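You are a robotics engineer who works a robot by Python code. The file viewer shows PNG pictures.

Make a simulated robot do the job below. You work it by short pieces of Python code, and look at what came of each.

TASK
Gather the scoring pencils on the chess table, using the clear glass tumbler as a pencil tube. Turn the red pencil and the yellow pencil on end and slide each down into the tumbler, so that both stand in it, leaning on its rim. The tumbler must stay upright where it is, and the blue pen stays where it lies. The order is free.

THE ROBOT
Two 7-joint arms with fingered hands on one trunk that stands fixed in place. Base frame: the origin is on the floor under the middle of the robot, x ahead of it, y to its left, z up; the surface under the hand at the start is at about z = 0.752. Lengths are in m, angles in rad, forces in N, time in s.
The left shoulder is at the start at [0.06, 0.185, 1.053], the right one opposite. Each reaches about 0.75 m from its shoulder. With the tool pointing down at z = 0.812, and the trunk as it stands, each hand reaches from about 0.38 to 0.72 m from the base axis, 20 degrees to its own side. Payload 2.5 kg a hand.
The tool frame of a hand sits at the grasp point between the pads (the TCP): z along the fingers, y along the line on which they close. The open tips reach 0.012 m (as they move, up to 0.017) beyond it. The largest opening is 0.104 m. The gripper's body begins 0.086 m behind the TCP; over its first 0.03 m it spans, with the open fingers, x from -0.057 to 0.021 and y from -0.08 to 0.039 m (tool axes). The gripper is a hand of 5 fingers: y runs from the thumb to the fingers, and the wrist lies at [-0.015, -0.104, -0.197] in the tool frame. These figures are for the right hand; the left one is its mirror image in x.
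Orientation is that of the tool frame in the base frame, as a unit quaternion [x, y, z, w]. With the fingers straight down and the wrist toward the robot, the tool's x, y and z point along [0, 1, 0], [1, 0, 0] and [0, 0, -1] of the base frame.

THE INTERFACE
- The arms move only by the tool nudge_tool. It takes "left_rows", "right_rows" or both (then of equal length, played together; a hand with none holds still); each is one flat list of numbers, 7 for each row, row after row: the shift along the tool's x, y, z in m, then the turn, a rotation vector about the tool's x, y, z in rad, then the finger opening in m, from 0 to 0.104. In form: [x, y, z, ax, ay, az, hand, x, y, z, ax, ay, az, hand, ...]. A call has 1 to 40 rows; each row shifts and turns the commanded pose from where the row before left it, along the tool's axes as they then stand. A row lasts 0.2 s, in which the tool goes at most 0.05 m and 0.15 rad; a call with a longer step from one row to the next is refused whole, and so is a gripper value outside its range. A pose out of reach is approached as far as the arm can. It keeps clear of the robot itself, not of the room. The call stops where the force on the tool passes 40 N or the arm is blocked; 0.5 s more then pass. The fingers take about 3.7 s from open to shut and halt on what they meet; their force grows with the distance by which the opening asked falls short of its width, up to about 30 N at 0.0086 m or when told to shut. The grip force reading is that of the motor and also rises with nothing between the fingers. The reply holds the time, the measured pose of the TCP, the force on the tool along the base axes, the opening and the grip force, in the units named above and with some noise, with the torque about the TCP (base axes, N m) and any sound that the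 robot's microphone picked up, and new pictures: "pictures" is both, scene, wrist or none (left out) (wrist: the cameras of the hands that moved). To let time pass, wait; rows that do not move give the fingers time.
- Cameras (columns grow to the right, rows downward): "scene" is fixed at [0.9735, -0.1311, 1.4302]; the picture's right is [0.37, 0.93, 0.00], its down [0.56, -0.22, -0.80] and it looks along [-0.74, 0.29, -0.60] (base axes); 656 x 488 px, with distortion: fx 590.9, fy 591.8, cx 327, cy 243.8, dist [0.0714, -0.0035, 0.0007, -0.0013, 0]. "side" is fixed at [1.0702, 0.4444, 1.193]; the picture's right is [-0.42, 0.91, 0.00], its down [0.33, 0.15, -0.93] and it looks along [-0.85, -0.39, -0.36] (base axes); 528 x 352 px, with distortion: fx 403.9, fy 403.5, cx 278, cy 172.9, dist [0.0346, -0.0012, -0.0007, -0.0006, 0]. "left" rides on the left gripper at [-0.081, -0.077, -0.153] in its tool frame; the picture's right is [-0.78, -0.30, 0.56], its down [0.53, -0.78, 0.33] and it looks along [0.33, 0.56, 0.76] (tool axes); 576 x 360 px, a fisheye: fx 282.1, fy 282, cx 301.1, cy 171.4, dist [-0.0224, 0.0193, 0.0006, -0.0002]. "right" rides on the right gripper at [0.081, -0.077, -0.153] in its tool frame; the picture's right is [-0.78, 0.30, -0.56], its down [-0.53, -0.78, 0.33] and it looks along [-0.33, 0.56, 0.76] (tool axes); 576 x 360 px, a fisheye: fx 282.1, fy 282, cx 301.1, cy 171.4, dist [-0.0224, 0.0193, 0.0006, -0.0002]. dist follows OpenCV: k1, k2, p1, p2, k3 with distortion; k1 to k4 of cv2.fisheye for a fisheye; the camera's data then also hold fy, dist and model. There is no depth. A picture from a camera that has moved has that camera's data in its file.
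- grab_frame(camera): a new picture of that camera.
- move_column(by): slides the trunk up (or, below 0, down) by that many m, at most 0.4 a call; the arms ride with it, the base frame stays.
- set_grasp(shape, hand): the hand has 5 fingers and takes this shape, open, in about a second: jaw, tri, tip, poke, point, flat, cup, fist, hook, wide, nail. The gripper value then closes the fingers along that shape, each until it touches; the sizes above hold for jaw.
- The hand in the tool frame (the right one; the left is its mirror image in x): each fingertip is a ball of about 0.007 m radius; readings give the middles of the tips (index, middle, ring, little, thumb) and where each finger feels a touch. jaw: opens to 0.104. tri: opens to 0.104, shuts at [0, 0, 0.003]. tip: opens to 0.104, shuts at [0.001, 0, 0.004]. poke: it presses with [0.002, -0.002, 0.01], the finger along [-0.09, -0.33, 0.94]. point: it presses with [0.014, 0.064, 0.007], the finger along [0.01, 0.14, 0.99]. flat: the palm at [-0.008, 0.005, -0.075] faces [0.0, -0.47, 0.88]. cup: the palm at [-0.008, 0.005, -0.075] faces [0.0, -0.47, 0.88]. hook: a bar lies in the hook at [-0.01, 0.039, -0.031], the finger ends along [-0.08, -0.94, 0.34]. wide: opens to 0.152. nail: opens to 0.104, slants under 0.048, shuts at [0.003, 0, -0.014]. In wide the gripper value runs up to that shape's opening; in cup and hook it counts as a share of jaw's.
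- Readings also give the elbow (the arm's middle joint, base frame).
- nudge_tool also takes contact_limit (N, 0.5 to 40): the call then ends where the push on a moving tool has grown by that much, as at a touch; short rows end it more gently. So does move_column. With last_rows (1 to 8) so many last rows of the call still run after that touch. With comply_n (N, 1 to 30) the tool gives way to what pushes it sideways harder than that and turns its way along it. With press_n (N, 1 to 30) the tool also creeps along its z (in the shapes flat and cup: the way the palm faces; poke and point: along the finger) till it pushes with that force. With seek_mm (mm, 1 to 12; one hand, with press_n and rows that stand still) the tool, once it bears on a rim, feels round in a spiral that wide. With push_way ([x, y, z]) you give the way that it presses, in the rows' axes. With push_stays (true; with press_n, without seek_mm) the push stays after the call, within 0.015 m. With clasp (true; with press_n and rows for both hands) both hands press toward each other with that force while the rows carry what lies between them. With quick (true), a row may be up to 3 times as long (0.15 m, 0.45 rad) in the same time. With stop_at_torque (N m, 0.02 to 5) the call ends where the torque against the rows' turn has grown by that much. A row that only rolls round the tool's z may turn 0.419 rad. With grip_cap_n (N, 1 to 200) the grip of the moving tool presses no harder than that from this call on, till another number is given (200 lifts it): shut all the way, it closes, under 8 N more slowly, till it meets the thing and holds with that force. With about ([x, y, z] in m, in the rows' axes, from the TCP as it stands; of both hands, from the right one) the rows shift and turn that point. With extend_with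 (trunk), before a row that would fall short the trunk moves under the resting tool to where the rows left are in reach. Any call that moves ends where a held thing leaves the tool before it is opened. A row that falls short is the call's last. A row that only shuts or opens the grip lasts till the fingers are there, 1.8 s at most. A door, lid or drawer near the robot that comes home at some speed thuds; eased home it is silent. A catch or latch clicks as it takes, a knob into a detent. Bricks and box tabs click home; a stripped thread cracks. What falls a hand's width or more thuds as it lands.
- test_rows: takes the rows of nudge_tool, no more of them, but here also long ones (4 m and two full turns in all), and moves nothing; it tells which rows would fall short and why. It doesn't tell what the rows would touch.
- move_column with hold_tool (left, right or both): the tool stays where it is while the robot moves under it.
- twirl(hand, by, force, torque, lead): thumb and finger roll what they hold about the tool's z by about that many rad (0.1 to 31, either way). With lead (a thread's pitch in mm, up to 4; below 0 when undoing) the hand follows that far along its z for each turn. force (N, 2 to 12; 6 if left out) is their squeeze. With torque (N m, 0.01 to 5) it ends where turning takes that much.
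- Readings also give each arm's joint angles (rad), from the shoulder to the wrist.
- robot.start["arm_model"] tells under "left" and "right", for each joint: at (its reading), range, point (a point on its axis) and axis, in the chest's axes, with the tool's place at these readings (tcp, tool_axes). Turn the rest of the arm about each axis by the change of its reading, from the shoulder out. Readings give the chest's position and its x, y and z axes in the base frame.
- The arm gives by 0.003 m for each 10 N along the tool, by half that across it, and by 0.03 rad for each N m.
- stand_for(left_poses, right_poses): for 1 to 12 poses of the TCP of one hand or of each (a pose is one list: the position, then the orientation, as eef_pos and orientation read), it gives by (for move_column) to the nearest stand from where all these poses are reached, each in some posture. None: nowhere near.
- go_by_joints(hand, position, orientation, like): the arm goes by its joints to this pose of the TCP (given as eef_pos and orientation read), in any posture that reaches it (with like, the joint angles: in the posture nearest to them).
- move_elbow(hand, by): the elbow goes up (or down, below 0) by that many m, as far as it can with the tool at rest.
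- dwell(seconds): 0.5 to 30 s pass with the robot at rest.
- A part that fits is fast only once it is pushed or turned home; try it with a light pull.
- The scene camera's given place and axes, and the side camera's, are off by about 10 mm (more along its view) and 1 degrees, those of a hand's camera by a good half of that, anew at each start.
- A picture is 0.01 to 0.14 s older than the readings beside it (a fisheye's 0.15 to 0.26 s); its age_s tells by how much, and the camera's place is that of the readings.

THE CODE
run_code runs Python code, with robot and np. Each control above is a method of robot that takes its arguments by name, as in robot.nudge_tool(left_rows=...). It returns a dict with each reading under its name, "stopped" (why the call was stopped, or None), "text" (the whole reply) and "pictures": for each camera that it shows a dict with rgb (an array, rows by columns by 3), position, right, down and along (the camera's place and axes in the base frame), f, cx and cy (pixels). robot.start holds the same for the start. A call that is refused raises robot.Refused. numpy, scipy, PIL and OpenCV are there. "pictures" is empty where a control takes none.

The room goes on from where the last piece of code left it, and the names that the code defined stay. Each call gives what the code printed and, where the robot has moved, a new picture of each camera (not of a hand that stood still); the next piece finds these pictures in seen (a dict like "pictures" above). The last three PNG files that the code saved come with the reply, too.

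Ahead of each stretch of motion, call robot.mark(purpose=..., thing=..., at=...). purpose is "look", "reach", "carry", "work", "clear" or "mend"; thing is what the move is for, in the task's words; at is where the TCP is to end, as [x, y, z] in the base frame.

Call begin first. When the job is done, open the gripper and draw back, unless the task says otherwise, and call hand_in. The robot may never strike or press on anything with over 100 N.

Request:
begin()

```text
The code runs in /workdir/runs/start0.
time_s: 0.0
left_eef_pos: [0.3648, 0.4123, 1.06]
left_orientation: [0.707, 0.707, 0.0, 0.0]
left_force: [0.7, -0.4, -0.6]
left_moment: [0.0, -0.04, 0.0]
left_gripper_width: 0.1037
left_gripper_force: 0.0
left_shape: jaw
left_fingertips: [[-0.0057, 0.058, 0.0031], [0.0113, 0.058, 0.0041], [0.0273, 0.0598, 0.0004], [0.043, 0.0569, -0.0188], [0.0, -0.0591, 0.0029]]
left_joint angles: [0.054, 1.627, 0.726, 1.726, 1.637, -1.693, 0.192]
left_elbow: [0.0711, 0.4575, 1.0841]
right_eef_pos: [0.5022, -0.0492, 1.1203]
right_orientation: [0.707, 0.707, -0.002, 0.0]
right_force: [1.1, -0.5, -0.4]
right_moment: [-0.01, -0.02, 0.0]
right_gripper_width: 0.1037
right_gripper_force: 0.0
right_shape: jaw
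right_fingertips: [[0.0062, 0.0568, 0.0034], [-0.0117, 0.0585, 0.0042], [-0.0273, 0.0597, 0.0008], [-0.0432, 0.0566, -0.0184], [-0.0002, -0.0589, 0.0016]]
right_joint angles: [2.101, 0.344, -1.339, 1.302, -1.73, 1.726, -2.208]
right_elbow: [0.2811, -0.2576, 1.1905]
trunk travel left (down, up): [-0.608, 0.242]
chest position: [0.0031, 0.0018, 1.0526]
chest axes: [[1.0, 0.0, -0.0032], [0.0, 1.0, -0.0018], [0.0032, 0.0018, 1.0]]
at 0 s; pictures: scene, right, left, side
```

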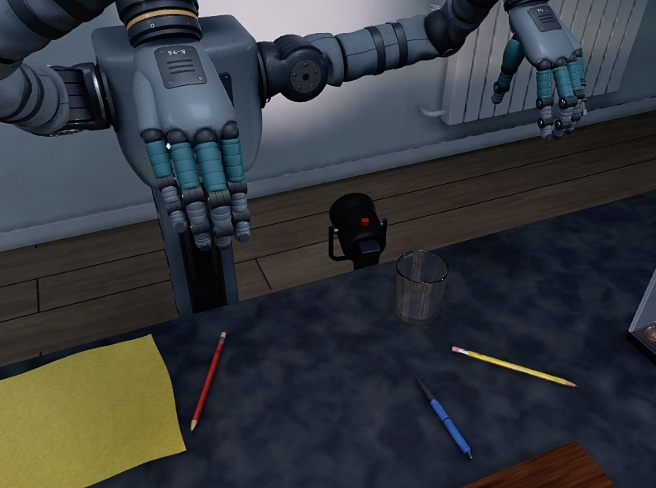

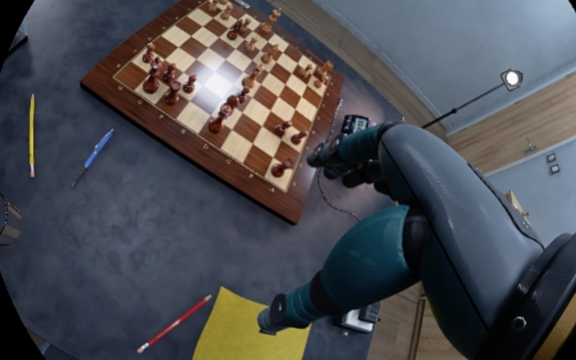

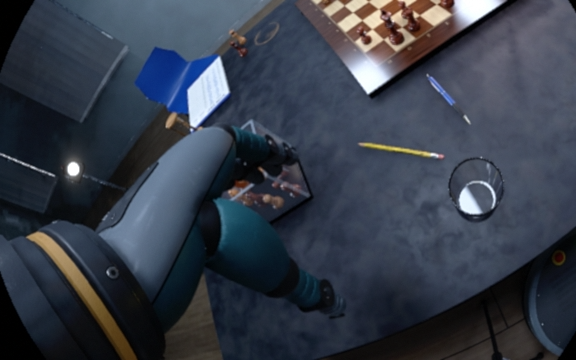

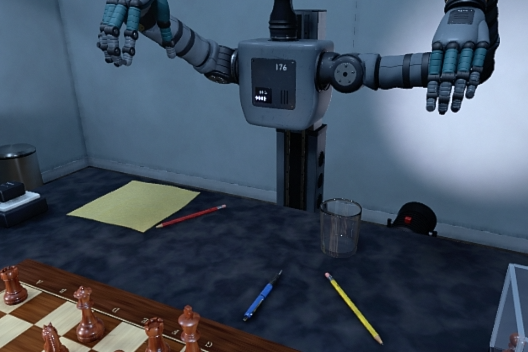

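```python
import cv2, json
from PIL import Image
S=robot.start
print(S.keys())
for k,p in S['pictures'].items():
    print(k,{a:(b if a!='rgb' else b.shape) for a,b in p.items()})
print(json.dumps(S['arm_model'],default=str))
def crop(p,x0,y0,x1,y1,s,name,gam=1.0):
    im=p['rgb'][y0:y1,x0:x1].astype(np.uint8)
    if gam!=1: im=(255*(im/255.)**gam).astype(np.uint8)
    im=cv2.resize(im,None,fx=s,fy=s,interpolation=cv2.INTER_CUBIC)
    Image.fromarray(im).save(name)
P0=S['pictures']
crop(P0['scene'],380,230,600,470,5,'a.png',0.7)
crop(P0['scene'],160,310,260,450,7,'b.png',0.7)
crop(P0['left'],340,60,520,240,6,'c.png',0.8)
```

```text
dict_keys(['stopped', 'text', 'time_s', 'left_eef_pos', 'left_orientation', 'left_force', 'left_moment', 'left_gripper_width', 'left_gripper_force', 'left_shape', 'left_fingertips', 'left_joint angles', 'left_elbow', 'right_eef_pos', 'right_orientation', 'right_force', 'right_moment', 'right_gripper_width', 'right_gripper_force', 'right_shape', 'right_fingertips', 'right_joint angles', 'right_elbow', 'trunk travel left (down, up)', 'chest position', 'chest axes', 'pictures', 'arm_model'])
scene {'position': array([ 0.9735, -0.1311,  1.4302]), 'right': array([0.3679, 0.9299, 0.    ]), 'down': array([ 0.5586, -0.221 , -0.7994]), 'along': array([-0.7434,  0.2941, -0.6007]), 'f': 590.9, 'cx': 327.0, 'cy': 243.8, 'fy': 591.8, 'dist': array([ 0.0714, -0.0035,  0.0007, -0.0013,  0.    ]), 'model': 'radial', 'age_s': 0.114, 'rgb': (488, 656, 3)}
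right {'position': array([0.4256, 0.0328, 1.2736]), 'right': array([ 0.2964, -0.7761,  0.5566]), 'down': array([-0.7767, -0.535 , -0.3323]), 'along': array([ 0.5557, -0.3339, -0.7613]), 'f': 282.1, 'cx': 301.1, 'cy': 171.4, 'fy': 282.0, 'dist': array([-0.0224,  0.0193,  0.0006, -0.0002]), 'model': 'fisheye', 'age_s': 0.182, 'rgb': (360, 576, 3)}
left {'position': array([0.2867, 0.3309, 1.2116]), 'right': array([-0.2969, -0.7762, -0.5562]), 'down': array([-0.7763,  0.5355, -0.3328]), 'along': array([ 0.5561,  0.333 , -0.7615]), 'f': 282.1, 'cx': 301.1, 'cy': 171.4, 'fy': 282.0, 'dist': array([-0.0224,  0.0193,  0.0006, -0.0002]), 'model': 'fisheye', 'age_s': 0.211, 'rgb': (360, 576, 3)}
side {'position': array([1.0702, 0.4444, 1.193 ]), 'right': array([-0.4166,  0.9091,  0.    ]), 'down': array([ 0.3295,  0.151 , -0.932 ]), 'along': array([-0.8473, -0.3883, -0.3624]), 'f': 403.9, 'cx': 278.0, 'cy': 172.9, 'fy': 403.5, 'dist': array([ 0.0346, -0.0012, -0.0007, -0.0006,  0.    ]), 'model': 'radial', 'age_s': 0.108, 'rgb': (352, 528, 3)}
{"left": {"at": [0.05428, 1.62665, 0.72518, 1.72578, 1.63642, -1.69279, 0.19234], "range": [[-1.15192, 2.96706], [-0.40143, 2.56563], [-2.56563, 2.56563], [0.03491, 2.51327], [-2.86234, 2.86234], [-2.00713, 2.00713], [-3.00197, 3.00197]], "point": [[0.0567, 0.1229, 0.0004], [0.0567, 0.1831, 0.0005], [0.0564, 0.264, 0.0051], [0.07, 0.4519, 0.0301], [0.1293, 0.4559, 0.0894], [0.2509, 0.4226, 0.2085], [0.2842, 0.4227, 0.1647]], "axis": [[0.0, -1.0, -0.0018], [0.9984, -0.0001, 0.0574], [0.0032, -0.9983, -0.0574], [0.7051, 0.043, -0.7078], [-0.7011, 0.1919, -0.6867], [-0.1523, -0.9812, -0.1186], [-0.6061, -0.0021, 0.7954]], "slides": [false, false, false, false, false, false, false], "tcp": [0.3564, 0.4081, 0.0118], "tool_axes": [[0.0002, 1.0, 0.0028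], [1.0, -0.0003, 0.0054], [0.0054, 0.0028, -1.0]]}, "right": {"at": [2.10207, 0.34383, -1.33814, 1.30254, -1.7291, 1.72578, -2.20749], "range": [[-1.15192, 2.96706], [-0.40143, 2.56563], [-2.56563, 2.56563], [0.03491, 2.51327], [-2.86234, 2.86234], [-2.00713, 2.00713], [-3.00197, 3.00197]], "point": [[0.0567, -0.1267, -0.0001], [0.0567, -0.1869, -0.0002], [0.1223, -0.2142, 0.0386], [0.2787, -0.2598, 0.1365], [0.324, -0.2064, 0.183], [0.3888, -0.0689, 0.2664], [0.4221, -0.0688, 0.2226]], "axis": [[0.0, -1.0, -0.0018], [0.5093, 0.0015, -0.8606], [0.8102, -0.3379, 0.4789], [-0.5625, -0.2184, 0.7975], [0.3737, 0.7932, 0.4809], [-0.6396, 0.5958, -0.4857], [0.606, 0.002, -0.7955]], "slides": [false, false, false, false, false, false, false], "tcp": [0.4942, -0.0534, 0.0697], "tool_axes": [[0.0, 1.0, 0.0026], [1.0, 0.0, 0.0052], [0.0052, 0.0026, -1.0]]}}
at 0 s; pictures: a.png, b.png, c.png
```

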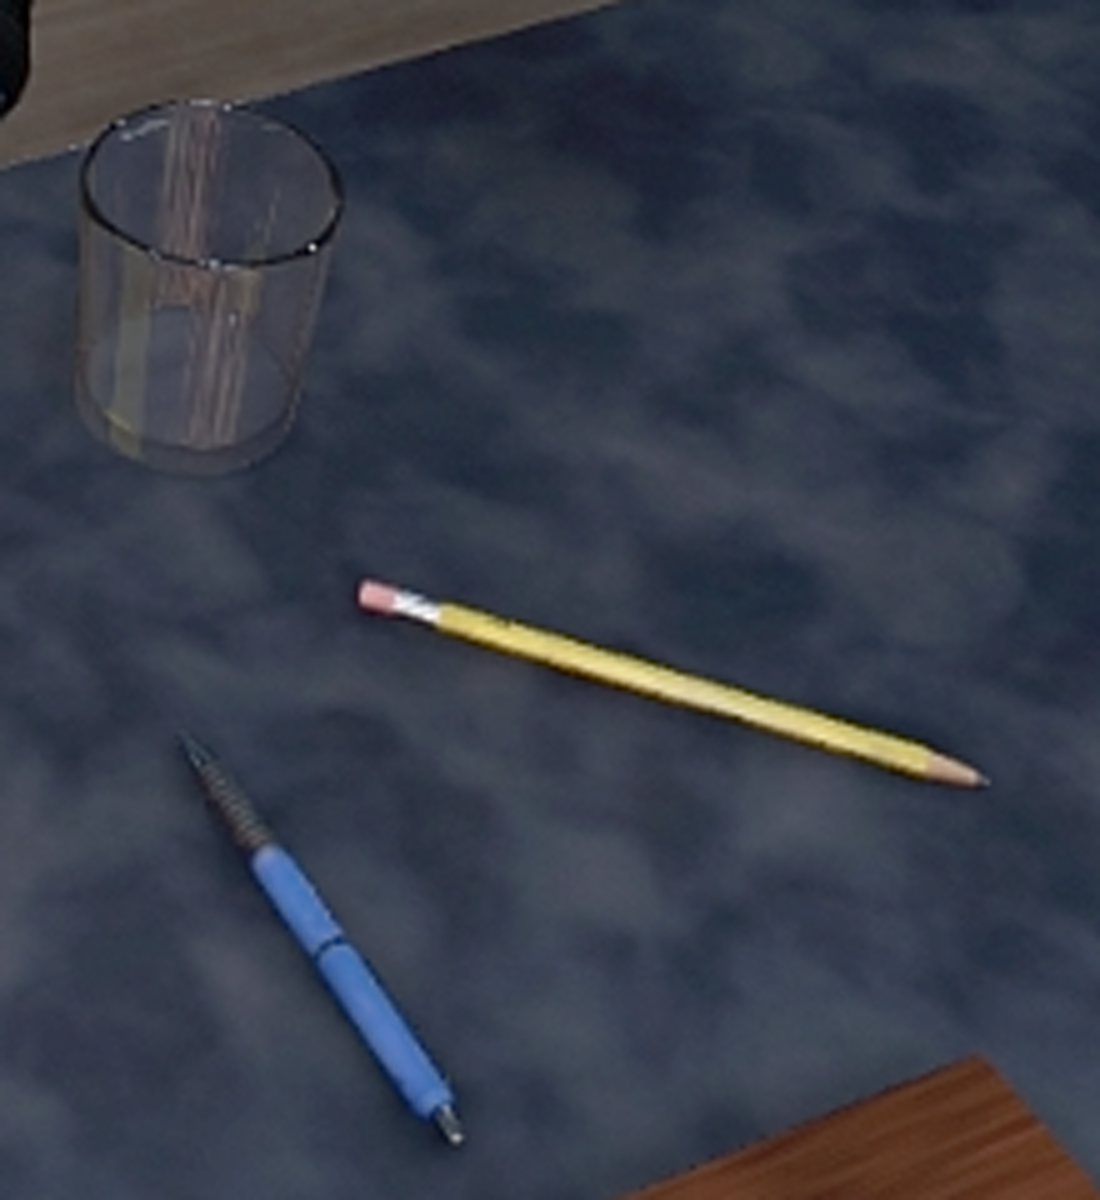

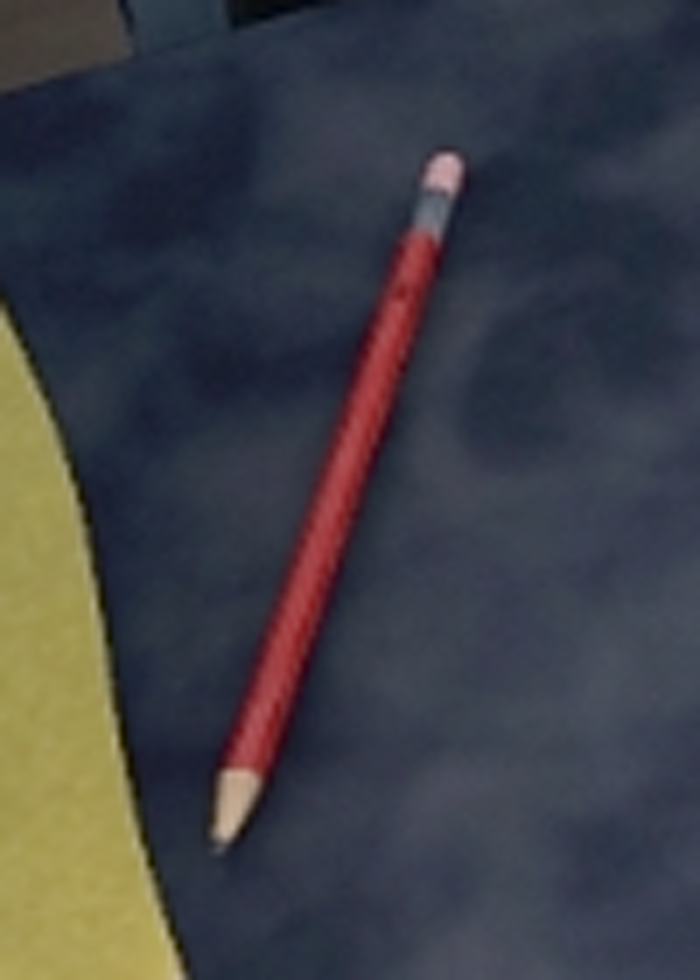

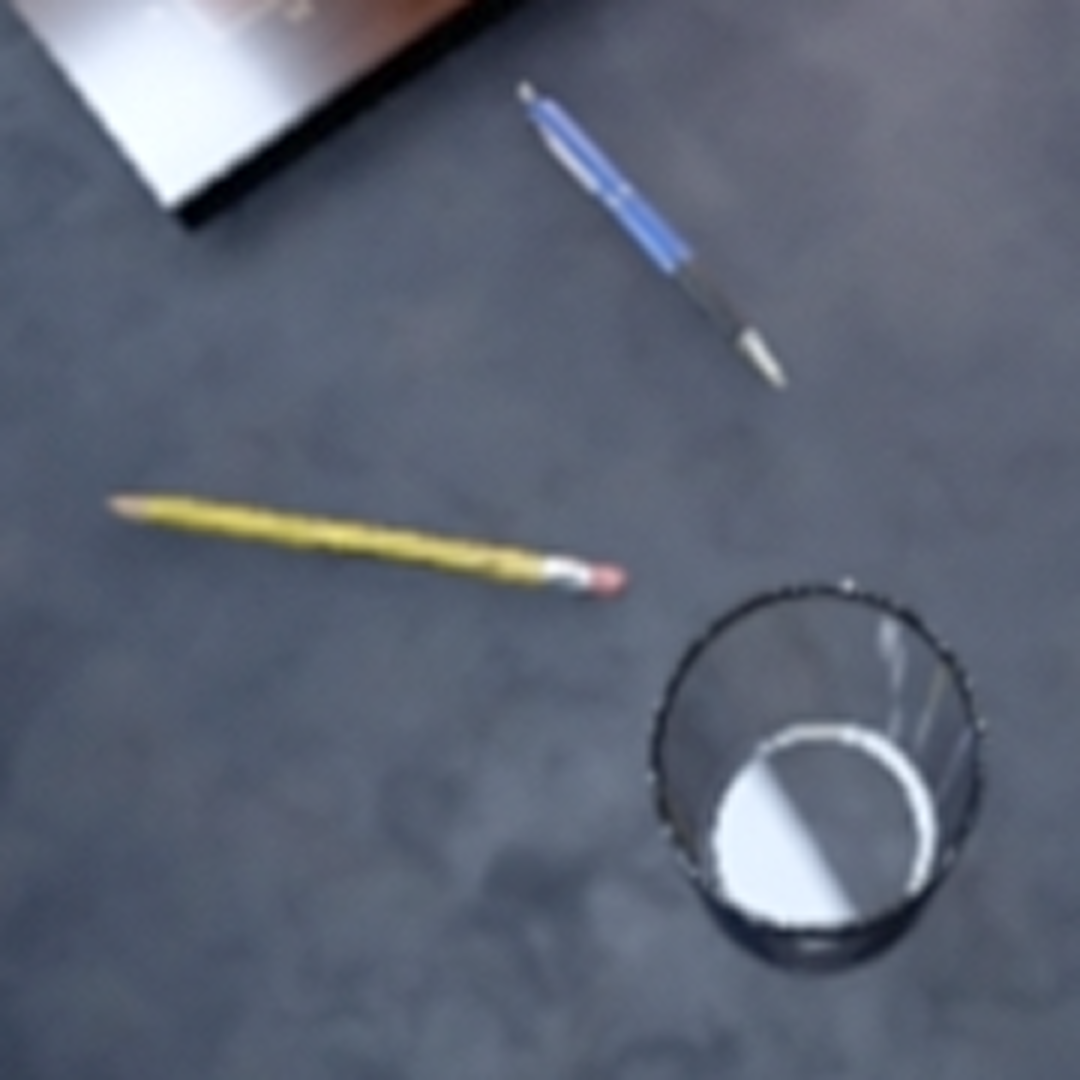

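```python
crop(P0['side'],140,180,400,352,5,'a.png',0.7)
crop(P0['right'],0,70,130,260,6,'b.png',0.8)
crop(P0['right'],120,200,320,360,6,'c.png',0.8)
```

```text
at 0 s; pictures: a.png, b.png, c.png
```

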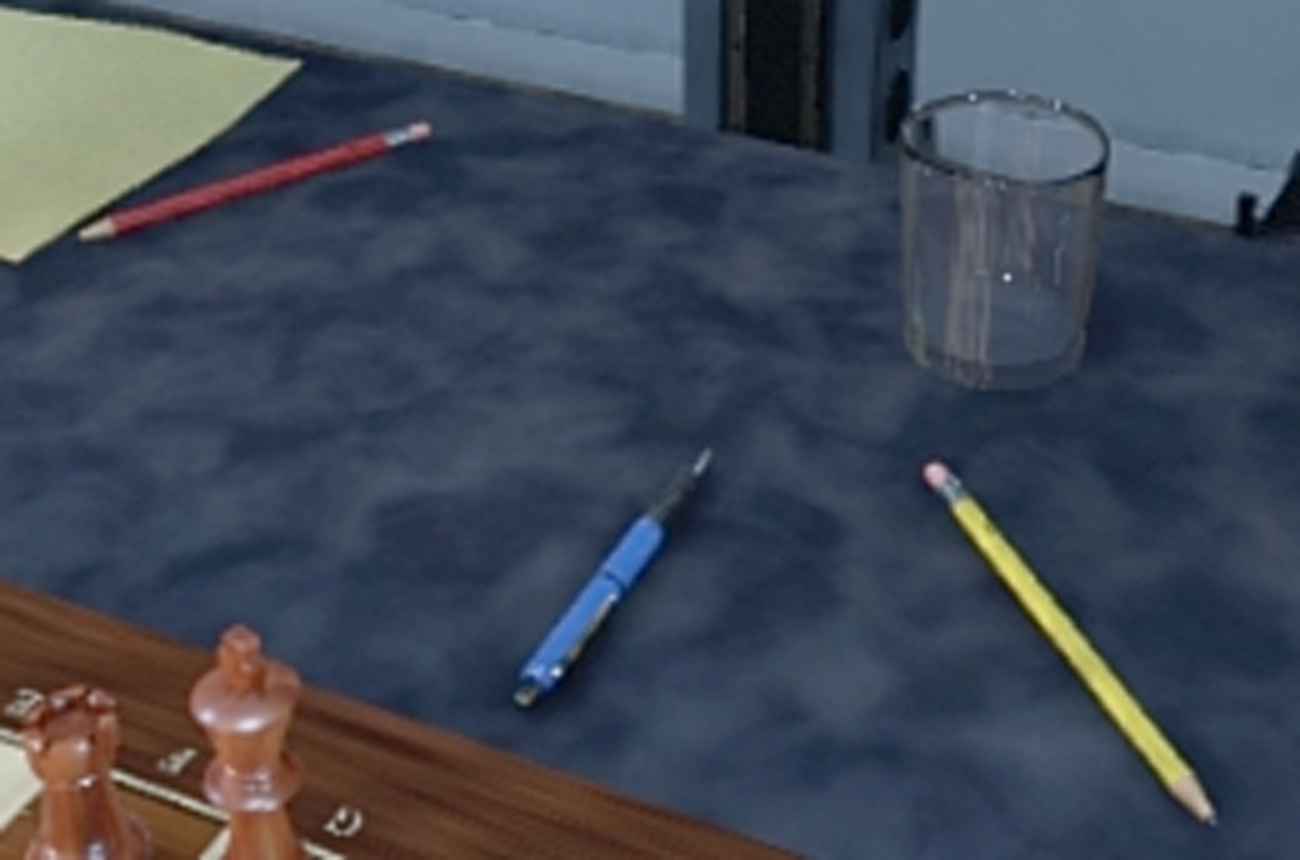

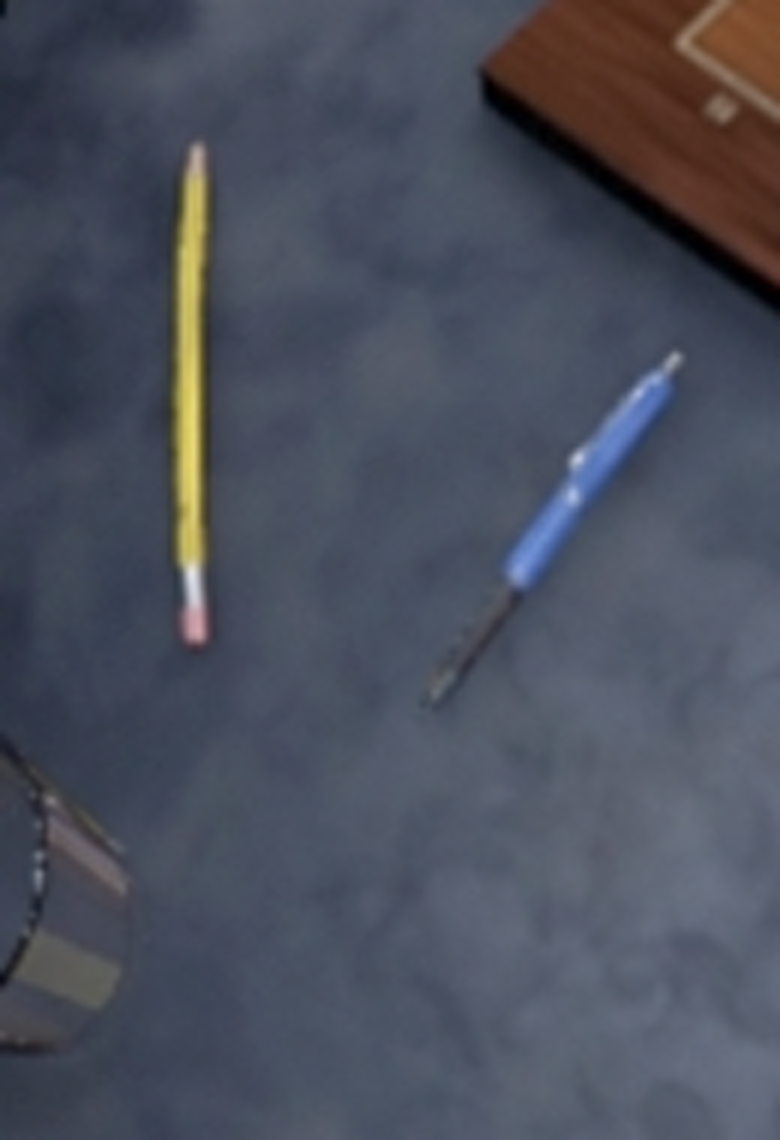

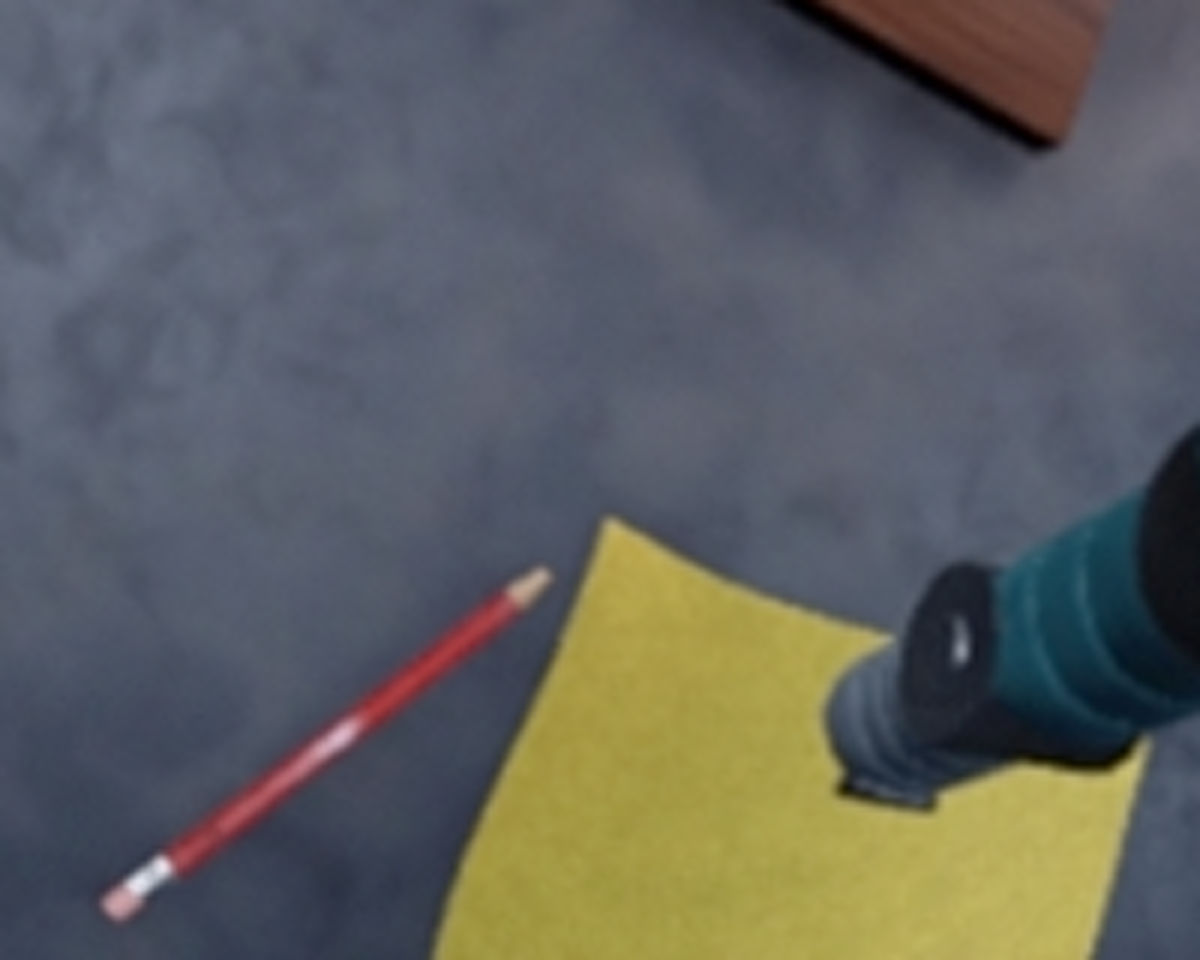

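```python
from scipy.spatial.transform import Rotation as Rot
from scipy.optimize import least_squares
def camR(p): return np.array([p['right'],p['down'],p['along']]).T
def K(p): return np.array([[p['f'],0,p['cx']],[0,p['fy'],p['cy']],[0,0,1]])
def proj(p,X,d=np.zeros(6)):
    X=np.atleast_2d(X).astype(float)
    R=camR(p)@Rot.from_rotvec(d[3:]).as_matrix(); c=p['position']+camR(p)@d[:3]
    Xc=(X-c)@R
    if p['model']=='fisheye':
        r=np.hypot(Xc[:,0],Xc[:,1]); th=np.arctan2(r,Xc[:,2]); k=p['dist']
        td=th*(1+k[0]*th**2+k[1]*th**4+k[2]*th**6+k[3]*th**8)
        return np.c_[p['f']*td*Xc[:,0]/r+p['cx'],p['fy']*td*Xc[:,1]/r+p['cy']]
    uv,_=cv2.projectPoints(Xc.reshape(-1,1,3),np.zeros(3),np.zeros(3),K(p),np.array(p['dist']))
    return uv.reshape(-1,2)
def ray(p,uv,d=np.zeros(6)):
    R=camR(p)@Rot.from_rotvec(d[3:]).as_matrix(); c=p['position']+camR(p)@d[:3]
    a=np.array(uv,float).reshape(1,1,2)
    if p['model']=='fisheye': n=cv2.fisheye.undistortPoints(a,K(p),np.array(p['dist']))
    else: n=cv2.undistortPoints(a,K(p),np.array(p['dist']))
    v=R@np.r_[n.ravel(),1]; return c,v/np.linalg.norm(v)
def onz(p,uv,z,d=np.zeros(6)):
    c,v=ray(p,uv,d); return c+v*(z-c[2])/v[2]
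def U(X,Y,x0,y0,s): return np.array([x0+(X+.5)/s-.5,y0+(Y+.5)/s-.5])
sa=(380,230,5); sb=(160,310,7); lc=(340,60,6); si=(140,180,5); rb=(0,70,6); rc=(120,200,6)
obs={
'Yf':dict(scene=U(440,617,*sa),left=U(545,570,*lc),side=U(960,505,*si),right=U(192,563,*rb)),
'Yw':dict(scene=U(925,762,*sa),left=U(150,509,*lc),side=U(1180,780,*si),right=U(196,175,*rb)),
'Ye':dict(scene=U(361,592,*sa),left=U(628,580,*lc),side=U(931,467,*si),right=U(196,645,*rb)),
'Yt':dict(scene=U(990,783,*sa),left=U(103,503,*lc),side=U(1216,825,*si),right=U(198,135,*rb)),
'Pb':dict(scene=U(265,850,*sa),left=U(681,266,*lc),side=U(652,522,*si),right=U(516,583,*rb)),
'Pe':dict(scene=U(457,1141,*sa),left=U(523,88,*lc),side=U(522,700,*si),right=U(677,355,*rb)),
'Pt':dict(scene=U(181,735,*sa),left=U(785,386,*lc),side=U(710,450,*si),right=U(426,708,*rb)),
'Rf':dict(scene=U(423,236,*sb),side=U(385,141,*si),right=U(172,863,*rc)),
'Rw':dict(scene=U(243,770,*sb),side=U(112,226,*si),right=U(513,598,*rc)),
'Re':dict(scene=U(447,155,*sb),side=U(430,127,*si),right=U(108,912,*rc)),
'Rt':dict(scene=U(218,853,*sb),side=U(74,239,*si),right=U(555,568,*rc)),
'Bc':dict(scene=U(980,1053,*sa),left=U(168,208,*lc),right=U(482,70,*rb)),
}
for n,o in obs.items():
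    print(n,{k:onz(P0[k],uv,0.756).round(4)[:2].tolist() for k,uv in o.items()})
cams=['scene','side','left','right']; names=list(obs)
sig={'scene':(0.008,0.012),'side':(0.008,0.012),'left':(0.004,0.007),'right':(0.004,0.007)}
def res(x):
    D={c:x[6*i:6*i+6] for i,c in enumerate(cams)}; X=x[25:].reshape(-1,3); zt=x[24]; r=[(zt-0.752)/0.003]
    for c in cams: r+=list(D[c][:3]/sig[c][0])+list(D[c][3:]/sig[c][1])
    for n,Xp in zip(names,X):
        for c,uv in obs[n].items(): r+=list((proj(P0[c],Xp,D[c])[0]-uv)/0.5)
        if n!='Bc': r.append((Xp[2]-zt-(0.005 if n[0]=='P' else 0.004))/0.0007)
    return np.array(r)
x0=np.r_[np.zeros(24),0.752,np.array([onz(P0['scene'],obs[n]['scene'],0.756) for n in names]).ravel()]
sol=least_squares(res,x0); x=sol.x
D={c:x[6*i:6*i+6] for i,c in enumerate(cams)}; PT=dict(zip(names,x[25:].reshape(-1,3)))
print(sol.cost,x[24]); 
for c in cams: print(c,D[c].round(4))
for n in names: print(n,PT[n].round(4))
print(np.linalg.norm(PT['Ye']-PT['Yt']),np.linalg.norm(PT['Re']-PT['Rt']))
```

```text
Yf {'scene': [0.4737, 0.2962], 'left': [0.4924, 0.292], 'side': [0.4871, 0.2814], 'right': [0.4813, 0.3001]}
Yw {'scene': [0.5706, 0.3949], 'left': [0.5864, 0.3852], 'side': [0.586, 0.3794], 'right': [0.5787, 0.3977]}
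Ye {'scene': [0.4563, 0.2793], 'left': [0.4753, 0.2733], 'side': [0.4698, 0.265], 'right': [0.4626, 0.2819]}
Yt {'scene': [0.5832, 0.4069], 'left': [0.5987, 0.3977], 'side': [0.599, 0.3923], 'right': [0.5899, 0.4095]}
Pb {'scene': [0.5304, 0.2032], 'left': [0.5501, 0.1999], 'side': [0.5413, 0.1867], 'right': [0.5397, 0.2042]}
Pe {'scene': [0.6269, 0.2031], 'left': [0.6408, 0.1983], 'side': [0.6374, 0.1886], 'right': [0.6321, 0.2077]}
Pt {'scene': [0.4858, 0.2011], 'left': [0.4972, 0.1993], 'side': [0.4938, 0.1876], 'right': [0.4918, 0.2054]}
Rf {'scene': [0.316, -0.0488], 'side': [0.3248, -0.062], 'right': [0.3242, -0.0435]}
Rw {'scene': [0.4402, -0.1128], 'side': [0.4483, -0.126], 'right': [0.4453, -0.107]}
Re {'scene': [0.2936, -0.0381], 'side': [0.3022, -0.0503], 'right': [0.3015, -0.0318]}
Rt {'scene': [0.4569, -0.1208], 'side': [0.4647, -0.1334], 'right': [0.4598, -0.1156]}
Bc {'scene': [0.6528, 0.3438], 'left': [0.6867, 0.3238], 'right': [0.6731, 0.3407]}
31.927718162102884 0.7520188834573345
scene [-0.0006  0.0045  0.003  -0.0076  0.0074  0.007 ]
side [ 0.0064  0.0009  0.002  -0.0046  0.0022 -0.0015]
left [-0.002   0.0007 -0.0057 -0.0025 -0.0007 -0.0015]
right [ 0.0002 -0.0015  0.0054  0.0006  0.011   0.0027]
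Yf [0.4904 0.2916 0.7563]
Yw [0.5866 0.3876 0.756 ]
Ye [0.4728 0.2743 0.7562]
Yt [0.5986 0.4    0.7556]
Pb [0.5468 0.1985 0.7579]
Pe [0.6396 0.199  0.7571]
Pt [0.4989 0.1985 0.7561]
Rf [ 0.3319 -0.0469  0.7563]
Rw [ 0.4523 -0.111   0.756 ]
Re [ 0.3097 -0.0356  0.756 ]
Rt [ 0.4676 -0.1193  0.7556]
Bc [0.6737 0.3254 0.7716]
0.1778668809113053 0.1786714782427452
at 0 s; pictures: none, as the robot has not moved
```

```python
rim={'scene':[U(*q,*sa) for q in [(84,185),(341,200),(205,102),(215,265),(310,249),(120,122),(155,255),(300,138)]],
'left':[U(*q,*lc) for q in [(657,770),(979,735),(830,590),(815,935),(693,870),(950,650),(720,622),(948,860)]],
'side':[U(*q,*si) for q in [(904,135),(1107,150),(1000,94),(1020,185),(950,172),(1060,105)]]}
def rr(x):
    r=[]
    for c,l in rim.items():
        for uv in l: r.append(np.linalg.norm(onz(P0[c],uv,x[2],D[c])[:2]-x[:2])-x[3])
    return r
s=least_squares(rr,[0.4,0.25,0.85,0.04]); print(s.x.round(4),np.round(s.fun,4)); G=s.x
foot={'scene':[U(*q,*sa) for q in [(200,478),(77,400),(295,420),(130,463),(260,460)]],'side':[U(*q,*si) for q in [(1000,392),(908,350),(1083,358)]],'left':[U(815,975,*lc)]}
for c,l in foot.items(): print(c,[round(np.linalg.norm(onz(P0[c],uv,0.752,D[c])[:2]-G[:2]),4) for uv in l])
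for nm,c,uv,z in [('box corner','left',(312,197),.752),('box corner','scene',(628,338),.752),('box2','left',(271,223),.752),('box top','left',(298,158),.85),('cloth','scene',(186,451),.752),('cloth2','scene',(152,335),.752),('edge','scene',(300,285),.752),('edge','scene',(600,205),.752),('board2','right',(296,223),.77)]:
    print(nm,onz(P0[c],uv,z,D[c]).round(3))
crop(P0['left'],180,80,380,340,4,'a.png',0.7)
crop(P0['scene'],100,0,300,260,4,'b.png',0.7)
crop(P0['side'],380,0,528,130,7,'c.png',0.7)
```

```text
[0.3768 0.2691 0.844  0.0389] [ 0.0009 -0.0002  0.0017 -0.0005  0.0008  0.0007  0.0011 -0.0016 -0.0004
 -0.002  -0.0006  0.0009 -0.     -0.0004  0.0005 -0.0015  0.0003 -0.0005
  0.0005  0.0005 -0.0004 -0.    ]
scene [np.float64(0.035), np.float64(0.0356), np.float64(0.0352), np.float64(0.0355), np.float64(0.0337)]
side [np.float64(0.0353), np.float64(0.0351), np.float64(0.036)]
left [np.float64(0.0327)]
box corner [0.553 0.533 0.752]
box corner [0.55  0.537 0.752]
box2 [0.552 0.647 0.752]
box top [0.578 0.489 0.85 ]
cloth [ 0.491 -0.13   0.752]
cloth2 [ 0.27  -0.139  0.752]
edge [0.247 0.113 0.752]
edge [0.246 0.76  0.752]
board2 [ 0.678 -0.226  0.77 ]
at 0 s; pictures: a.png, b.png, c.png
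```

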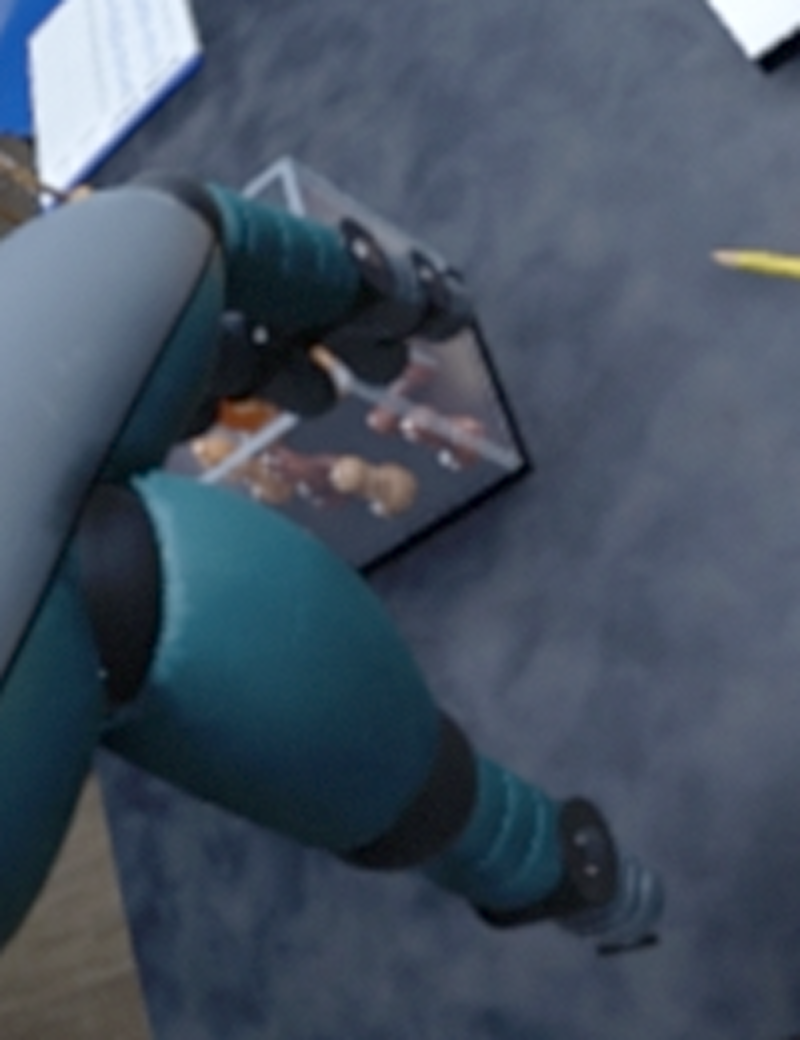

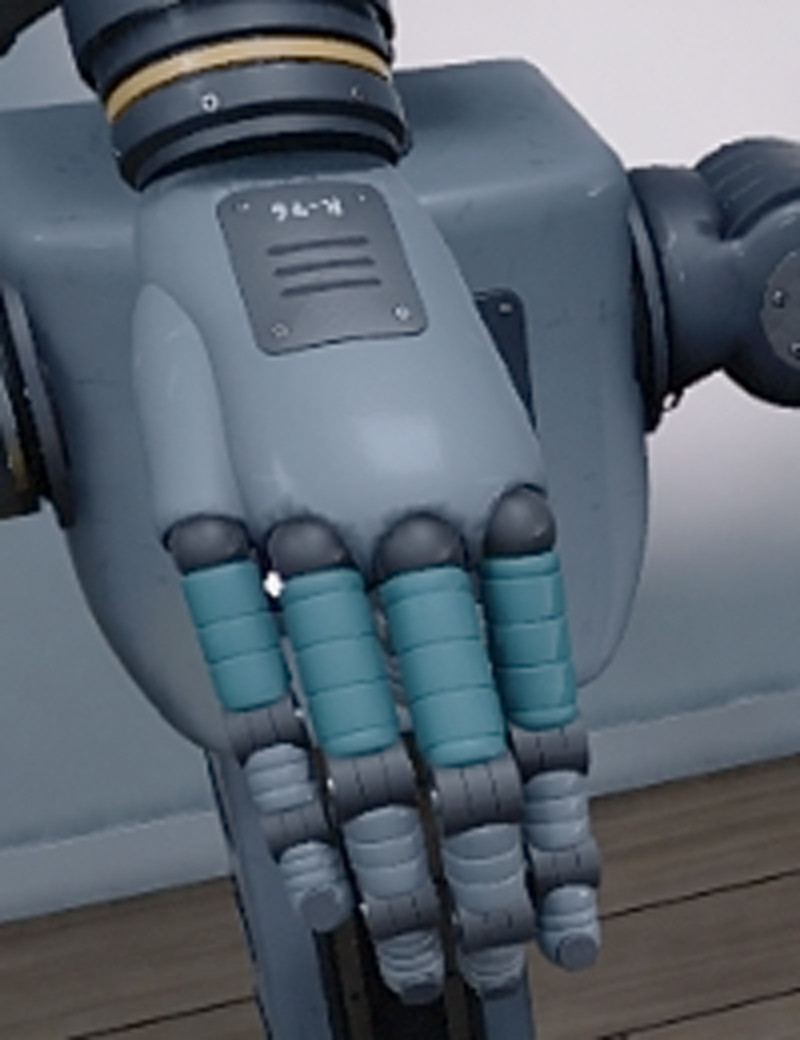

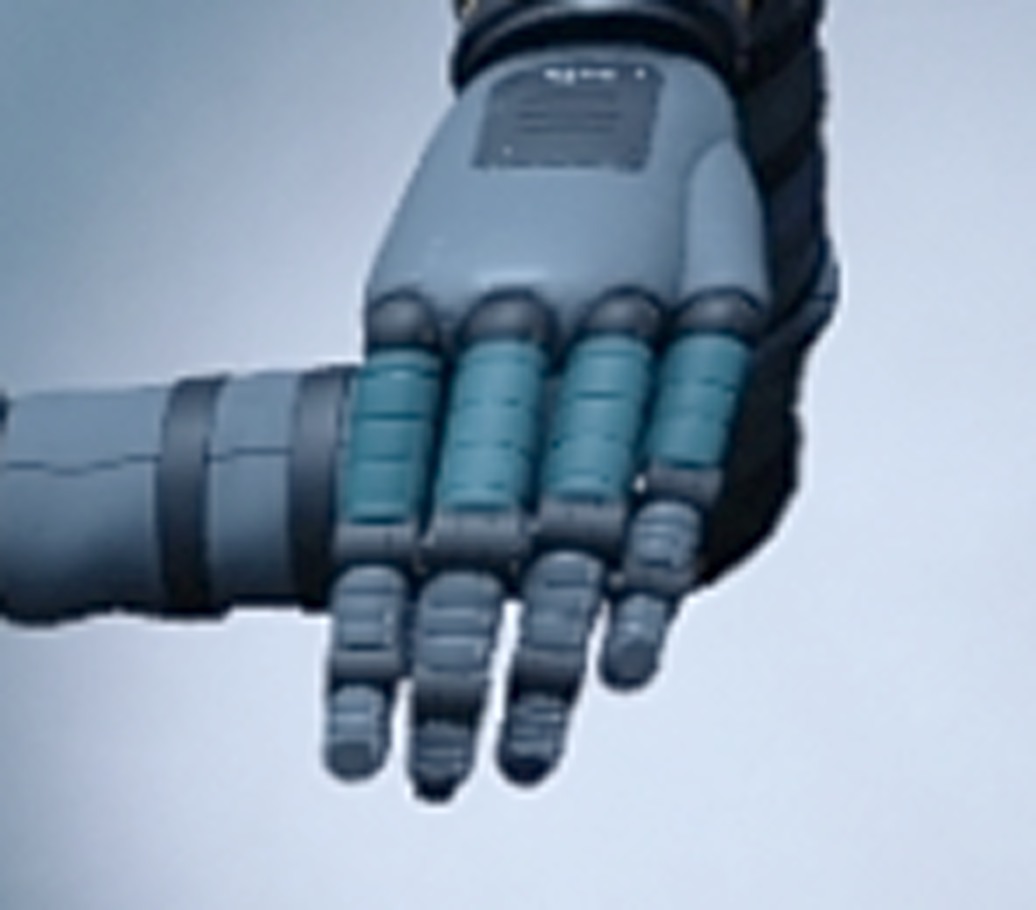

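```python
AM=S['arm_model']; last=S
def chest(r): return np.array(r['chest position']),np.array(r['chest axes']).T
def fk(h,q,r=None):
    m=AM[h]; c,Rc=chest(r or last)
    R=np.eye(3); t=np.zeros(3); pts=[]
    for i in range(7):
        p=np.array(m['point'][i]); a=np.array(m['axis'][i]); a/=np.linalg.norm(a)
        pts.append(c+Rc@(R@p+t))
        Ri=Rot.from_rotvec(a*(q[i]-m['at'][i])).as_matrix()
        t=R@(p-Ri@p)+t; R=R@Ri
    return c+Rc@(R@np.array(m['tcp'])+t), Rc@R@np.array(m['tool_axes']).T, np.array(pts)
def ik(h,p,R,q0,w=0.01):
    lo,hi=np.array(AM[h]['range']).T
    def f(q):
        a,b,pts=fk(h,q); return np.r_[(a-p)*10,Rot.from_matrix(b.T@R).as_rotvec()*2,w*(q-q0)]
    s=least_squares(f,np.clip(q0,lo+.01,hi-.01),bounds=(lo,hi)); return s.x,np.linalg.norm(s.fun[:6])
def pose(h,r=None):
    r=r or last; return np.array(r[h+'_eef_pos']),Rot.from_quat(r[h+'_orientation']).as_matrix()
def hd(a): a=np.radians(a); return np.array([np.cos(a),np.sin(a),0])
def Rdown(x):
    x=np.array([x[0],x[1],0.]); x/=np.linalg.norm(x); z=np.array([0,0,-1.]); return np.c_[x,np.cross(z,x),z]
def rows_from(p,R,path):
    out=[]
    for (p2,R2,g) in path:
        out+=list(R.T@(p2-p))+list(Rot.from_matrix(R.T@R2).as_rotvec())+[g]; p,R=p2,R2
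    return [float(v) for v in out]
def slerp(R0,R1,t): return R0@Rot.from_rotvec(t*Rot.from_matrix(R0.T@R1).as_rotvec()).as_matrix()
def lin(p0,R0,p1,R1,n,g): return [(p0+(p1-p0)*t,slerp(R0,R1,t),g) for t in np.arange(1,n+1)/n]
def Rins(xup,zhead,lean_head,lean):
    x=np.array([0,0,1.*xup]); z=hd(zhead); R=np.c_[x,np.cross(z,x),z]
    return Rot.from_rotvec(np.cross([0,0,1],hd(lean_head))*np.radians(lean)).as_matrix()@R
uY=PT['Yt']-PT['Ye']; uY/=np.linalg.norm(uY); uR=PT['Rt']-PT['Re']; uR/=np.linalg.norm(uR)
Gc=np.array([G[0],G[1],0.762])
for h,pg,Rg,opts in [('left',PT['Ye']+uY*.04,Rdown(uY),[(-1,-40),(-1,-70),(-1,-100),(1,30),(1,0),(1,-30)]),('right',PT['Re']+uR*.04,Rdown(-uR),[(1,60),(1,90),(1,120),(-1,20),(-1,50)])]:
    p0,R0=pose(h); q=np.array(S[h+'_joint angles'])
    print(h,fk(h,q)[0]-p0)
    a=lin(p0,R0,pg+[0,0,.06],Rg,10,.02)+lin(pg+[0,0,.06],Rg,pg,Rg,2,.02)
    print(robot.test_rows(**{h+'_rows':rows_from(p0,R0,a)})['text'])
    for xup,zh in opts:
        Ri=Rins(xup,zh,zh,20); u=Ri[:,0]*xup; tip=Gc-hd(zh)*.02; pi=tip+u*.14
        b=a+lin(pg,Rg,pg+[0,0,.1],Rg,2,0)+lin(pg+[0,0,.1],Rg,pi+u*.11,Ri,16,0)+lin(pi+u*.11,Ri,pi,Ri,4,0)
        qq=q.copy()
        for (pp,RR,_) in b[::2]+b[-1:]: qq,e=ik(h,pp,RR,qq)
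        print(xup,zh,qq.round(2),round(e,3),'elbow',fk(h,qq)[2][3].round(2),robot.test_rows(**{h+'_rows':rows_from(p0,R0,b)})['text'])
```

```text
left [-0.00534071 -0.00253324  0.00272547]
left hand would fall short: row 12 (row 12: joint 1, 5 at its end (1 is at the shoulder); short by 0.005 m and 0.0 rad; another posture of the arm reaches the last pose; with extend_with the robot looks for a place from which the rows are in reach)
left fingertips at the last pose, as now bent (base frame): [[0.535, 0.256, 0.754], [0.548, 0.267, 0.753], [0.56, 0.278, 0.757], [0.569, 0.291, 0.776], [0.456, 0.343, 0.755]]
-1 -40 [-0.23  1.95 -0.65  2.51  2.4   1.03  0.57] 0.031 elbow [0.1  0.44 1.14] left hand would fall short: row 12, 29, 30 (row 12: joint 1, 5 at its end (1 is at the shoulder); short by 0.005 m and 0.0 rad; the last pose is in reach with the trunk moved by 0.05 m; with extend_with the robot looks for a place from which the rows are in reach)
left fingertips at the last pose, as now bent (base frame): [[0.436, 0.291, 0.899], [0.433, 0.295, 0.883], [0.426, 0.302, 0.868], [0.407, 0.314, 0.861], [0.359, 0.203, 0.894]]
-1 -70 [ 1.78  1.92 -2.18  2.17  2.86 -0.22 -0.3 ] 0.0 elbow [-0.01  0.44  1.03] left hand would fall short: row 12 (row 12: joint 1, 5 at its end (1 is at the shoulder); short by 0.005 m and 0.0 rad; another posture of the arm reaches the last pose; with extend_with the robot looks for a place from which the rows are in reach)
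left fingertips at the last pose, as now bent (base frame): [[0.439, 0.256, 0.899], [0.439, 0.261, 0.883], [0.436, 0.27, 0.868], [0.426, 0.291, 0.861], [0.329, 0.219, 0.894]]
-1 -100 [-0.39  1.26  0.28  1.72  2.56 -1.01 -0.13] 0.0 elbow [0.05 0.44 0.97] left hand would fall short: row 12 (row 12: joint 1, 5 at its end (1 is at the shoulder); short by 0.005 m and 0.0 rad; another posture of the arm reaches the last pose; with extend_with the robot looks for a place from which the rows are in reach)
left fingertips at the last pose, as now bent (base frame): [[0.425, 0.225, 0.899], [0.427, 0.23, 0.883], [0.43, 0.239, 0.868], [0.431, 0.262, 0.861], [0.311, 0.248, 0.894]]
1 30 [-0.3   2.14 -0.54  2.51  2.3   0.96 -1.93] 0.151 elbow [0.12 0.42 1.18] left hand would fall short: row 12, 31, 32, 33, 34 (row 12: joint 1, 5 at its end (1 is at the shoulder); short by 0.005 m and 0.0 rad; the last pose is in reach with the trunk moved by 0.05 m; with extend_with the robot looks for a place from which the rows are in reach)
left fingertips at the last pose, as now bent (base frame): [[0.428, 0.232, 0.888], [0.434, 0.234, 0.904], [0.436, 0.234, 0.921], [0.424, 0.23, 0.941], [0.37, 0.334, 0.894]]
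1 0 [-0.49  0.77  0.66  2.25  1.74 -0.89 -2.04] 0.0 elbow [-0.01  0.38  0.88] left hand would fall short: row 12 (row 12: joint 1, 5 at its end (1 is at the shoulder); short by 0.005 m and 0.0 rad; another posture of the arm reaches the last pose; with extend_with the robot looks for a place from which the rows are in reach)
left fingertips at the last pose, as now bent (base frame): [[0.403, 0.21, 0.888], [0.409, 0.209, 0.903], [0.411, 0.208, 0.921], [0.399, 0.211, 0.941], [0.404, 0.327, 0.894]]
1 -30 [-0.72  1.37  0.57  1.82  2.71 -1.05 -2.91] 0.0 elbow [0.04 0.45 1.01] left hand would fall short: row 12 (row 12: joint 1, 5 at its end (1 is at the shoulder); short by 0.005 m and 0.0 rad; another posture of the arm reaches the last pose; with extend_with the robot looks for a place from which the rows are in reach)
left fingertips at the last pose, as now bent (base frame): [[0.369, 0.203, 0.888], [0.375, 0.199, 0.904], [0.376, 0.197, 0.921], [0.367, 0.206, 0.942], [0.429, 0.304, 0.894]]
right [-4.31232312e-03 -2.71778875e-03 -7.61018089e-05]
every row is in reach
right fingertips at the last pose, as now bent (base frame): [[0.366, 0.0, 0.752], [0.381, -0.008, 0.751], [0.396, -0.015, 0.755], [0.408, -0.024, 0.774], [0.316, -0.107, 0.753]]
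1 60 [ 1.55 -0.4  -1.9   1.6  -2.86  1.5   0.11] 0.155 elbow [ 0.3  -0.06  1.04] right hand would fall short: row 30 (row 30: the arm would meet the robot's body; short by 0.025 m and 0.122 rad; no clear posture reaches the last pose from here; it does with the tool turned by [0.052, 0.07, 0.244] rad about the base axes; with extend_with the robot looks for a place from which the rows are in reach)
right fingertips at the last pose, as now bent (base frame): [[0.442, 0.268, 0.898], [0.44, 0.263, 0.882], [0.435, 0.255, 0.867], [0.422, 0.236, 0.86], [0.339, 0.324, 0.893]]
1 90 [ 2.01 -0.4  -2.18  1.7  -2.86  0.9   0.47] 0.23 elbow [ 0.28 -0.06  1.14] right hand would fall short: row 32, 33, 34 (row 32: joint 5 at its end (1 is at the shoulder); short by 0.024 m and 0.0 rad; another posture of the arm reaches the last pose; with extend_with the robot looks for a place from which the rows are in reach)
right fingertips at the last pose, as now bent (base frame): [[0.433, 0.301, 0.898], [0.434, 0.297, 0.882], [0.434, 0.287, 0.867], [0.432, 0.264, 0.86], [0.316, 0.298, 0.893]]
1 120 [ 1.1   0.02 -1.4   1.46 -1.96  0.37 -1.89] 0.0 elbow [ 0.3  -0.17  0.93] every row is in reach
right fingertips at the last pose, as now bent (base frame): [[0.409, 0.326, 0.898], [0.412, 0.322, 0.882], [0.417, 0.314, 0.868], [0.427, 0.293, 0.86], [0.309, 0.265, 0.893]]
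-1 20 [ 1.56 -0.16 -1.76  1.67 -2.86  0.79 -3.  ] 0.166 elbow [ 0.32 -0.12  1.04] right hand would fall short: row 33, 34 (row 33: joint 5, 7 at its end (1 is at the shoulder); short by 0.025 m and 0.0 rad; another posture of the arm reaches the last pose; with extend_with the robot looks for a place from which the rows are in reach)
right fingertips at the last pose, as now bent (base frame): [[0.382, 0.333, 0.887], [0.388, 0.336, 0.903], [0.39, 0.337, 0.92], [0.379, 0.33, 0.941], [0.423, 0.223, 0.893]]
-1 50 [ 1.7  -0.08 -1.93  1.47 -2.86 -0.06 -3.  ] 0.176 elbow [ 0.33 -0.14  1.08] right hand would fall short: row 33, 34 (row 33: joint 5, 7 at its end (1 is at the shoulder); short by 0.02 m and 0.017 rad; another posture of the arm reaches the last pose; with extend_with the robot looks for a place from which the rows are in reach)
right fingertips at the last pose, as now bent (base frame): [[0.349, 0.328, 0.887], [0.352, 0.333, 0.903], [0.354, 0.335, 0.92], [0.347, 0.324, 0.941], [0.439, 0.253, 0.893]]
at 0 s; pictures: scene, side
```

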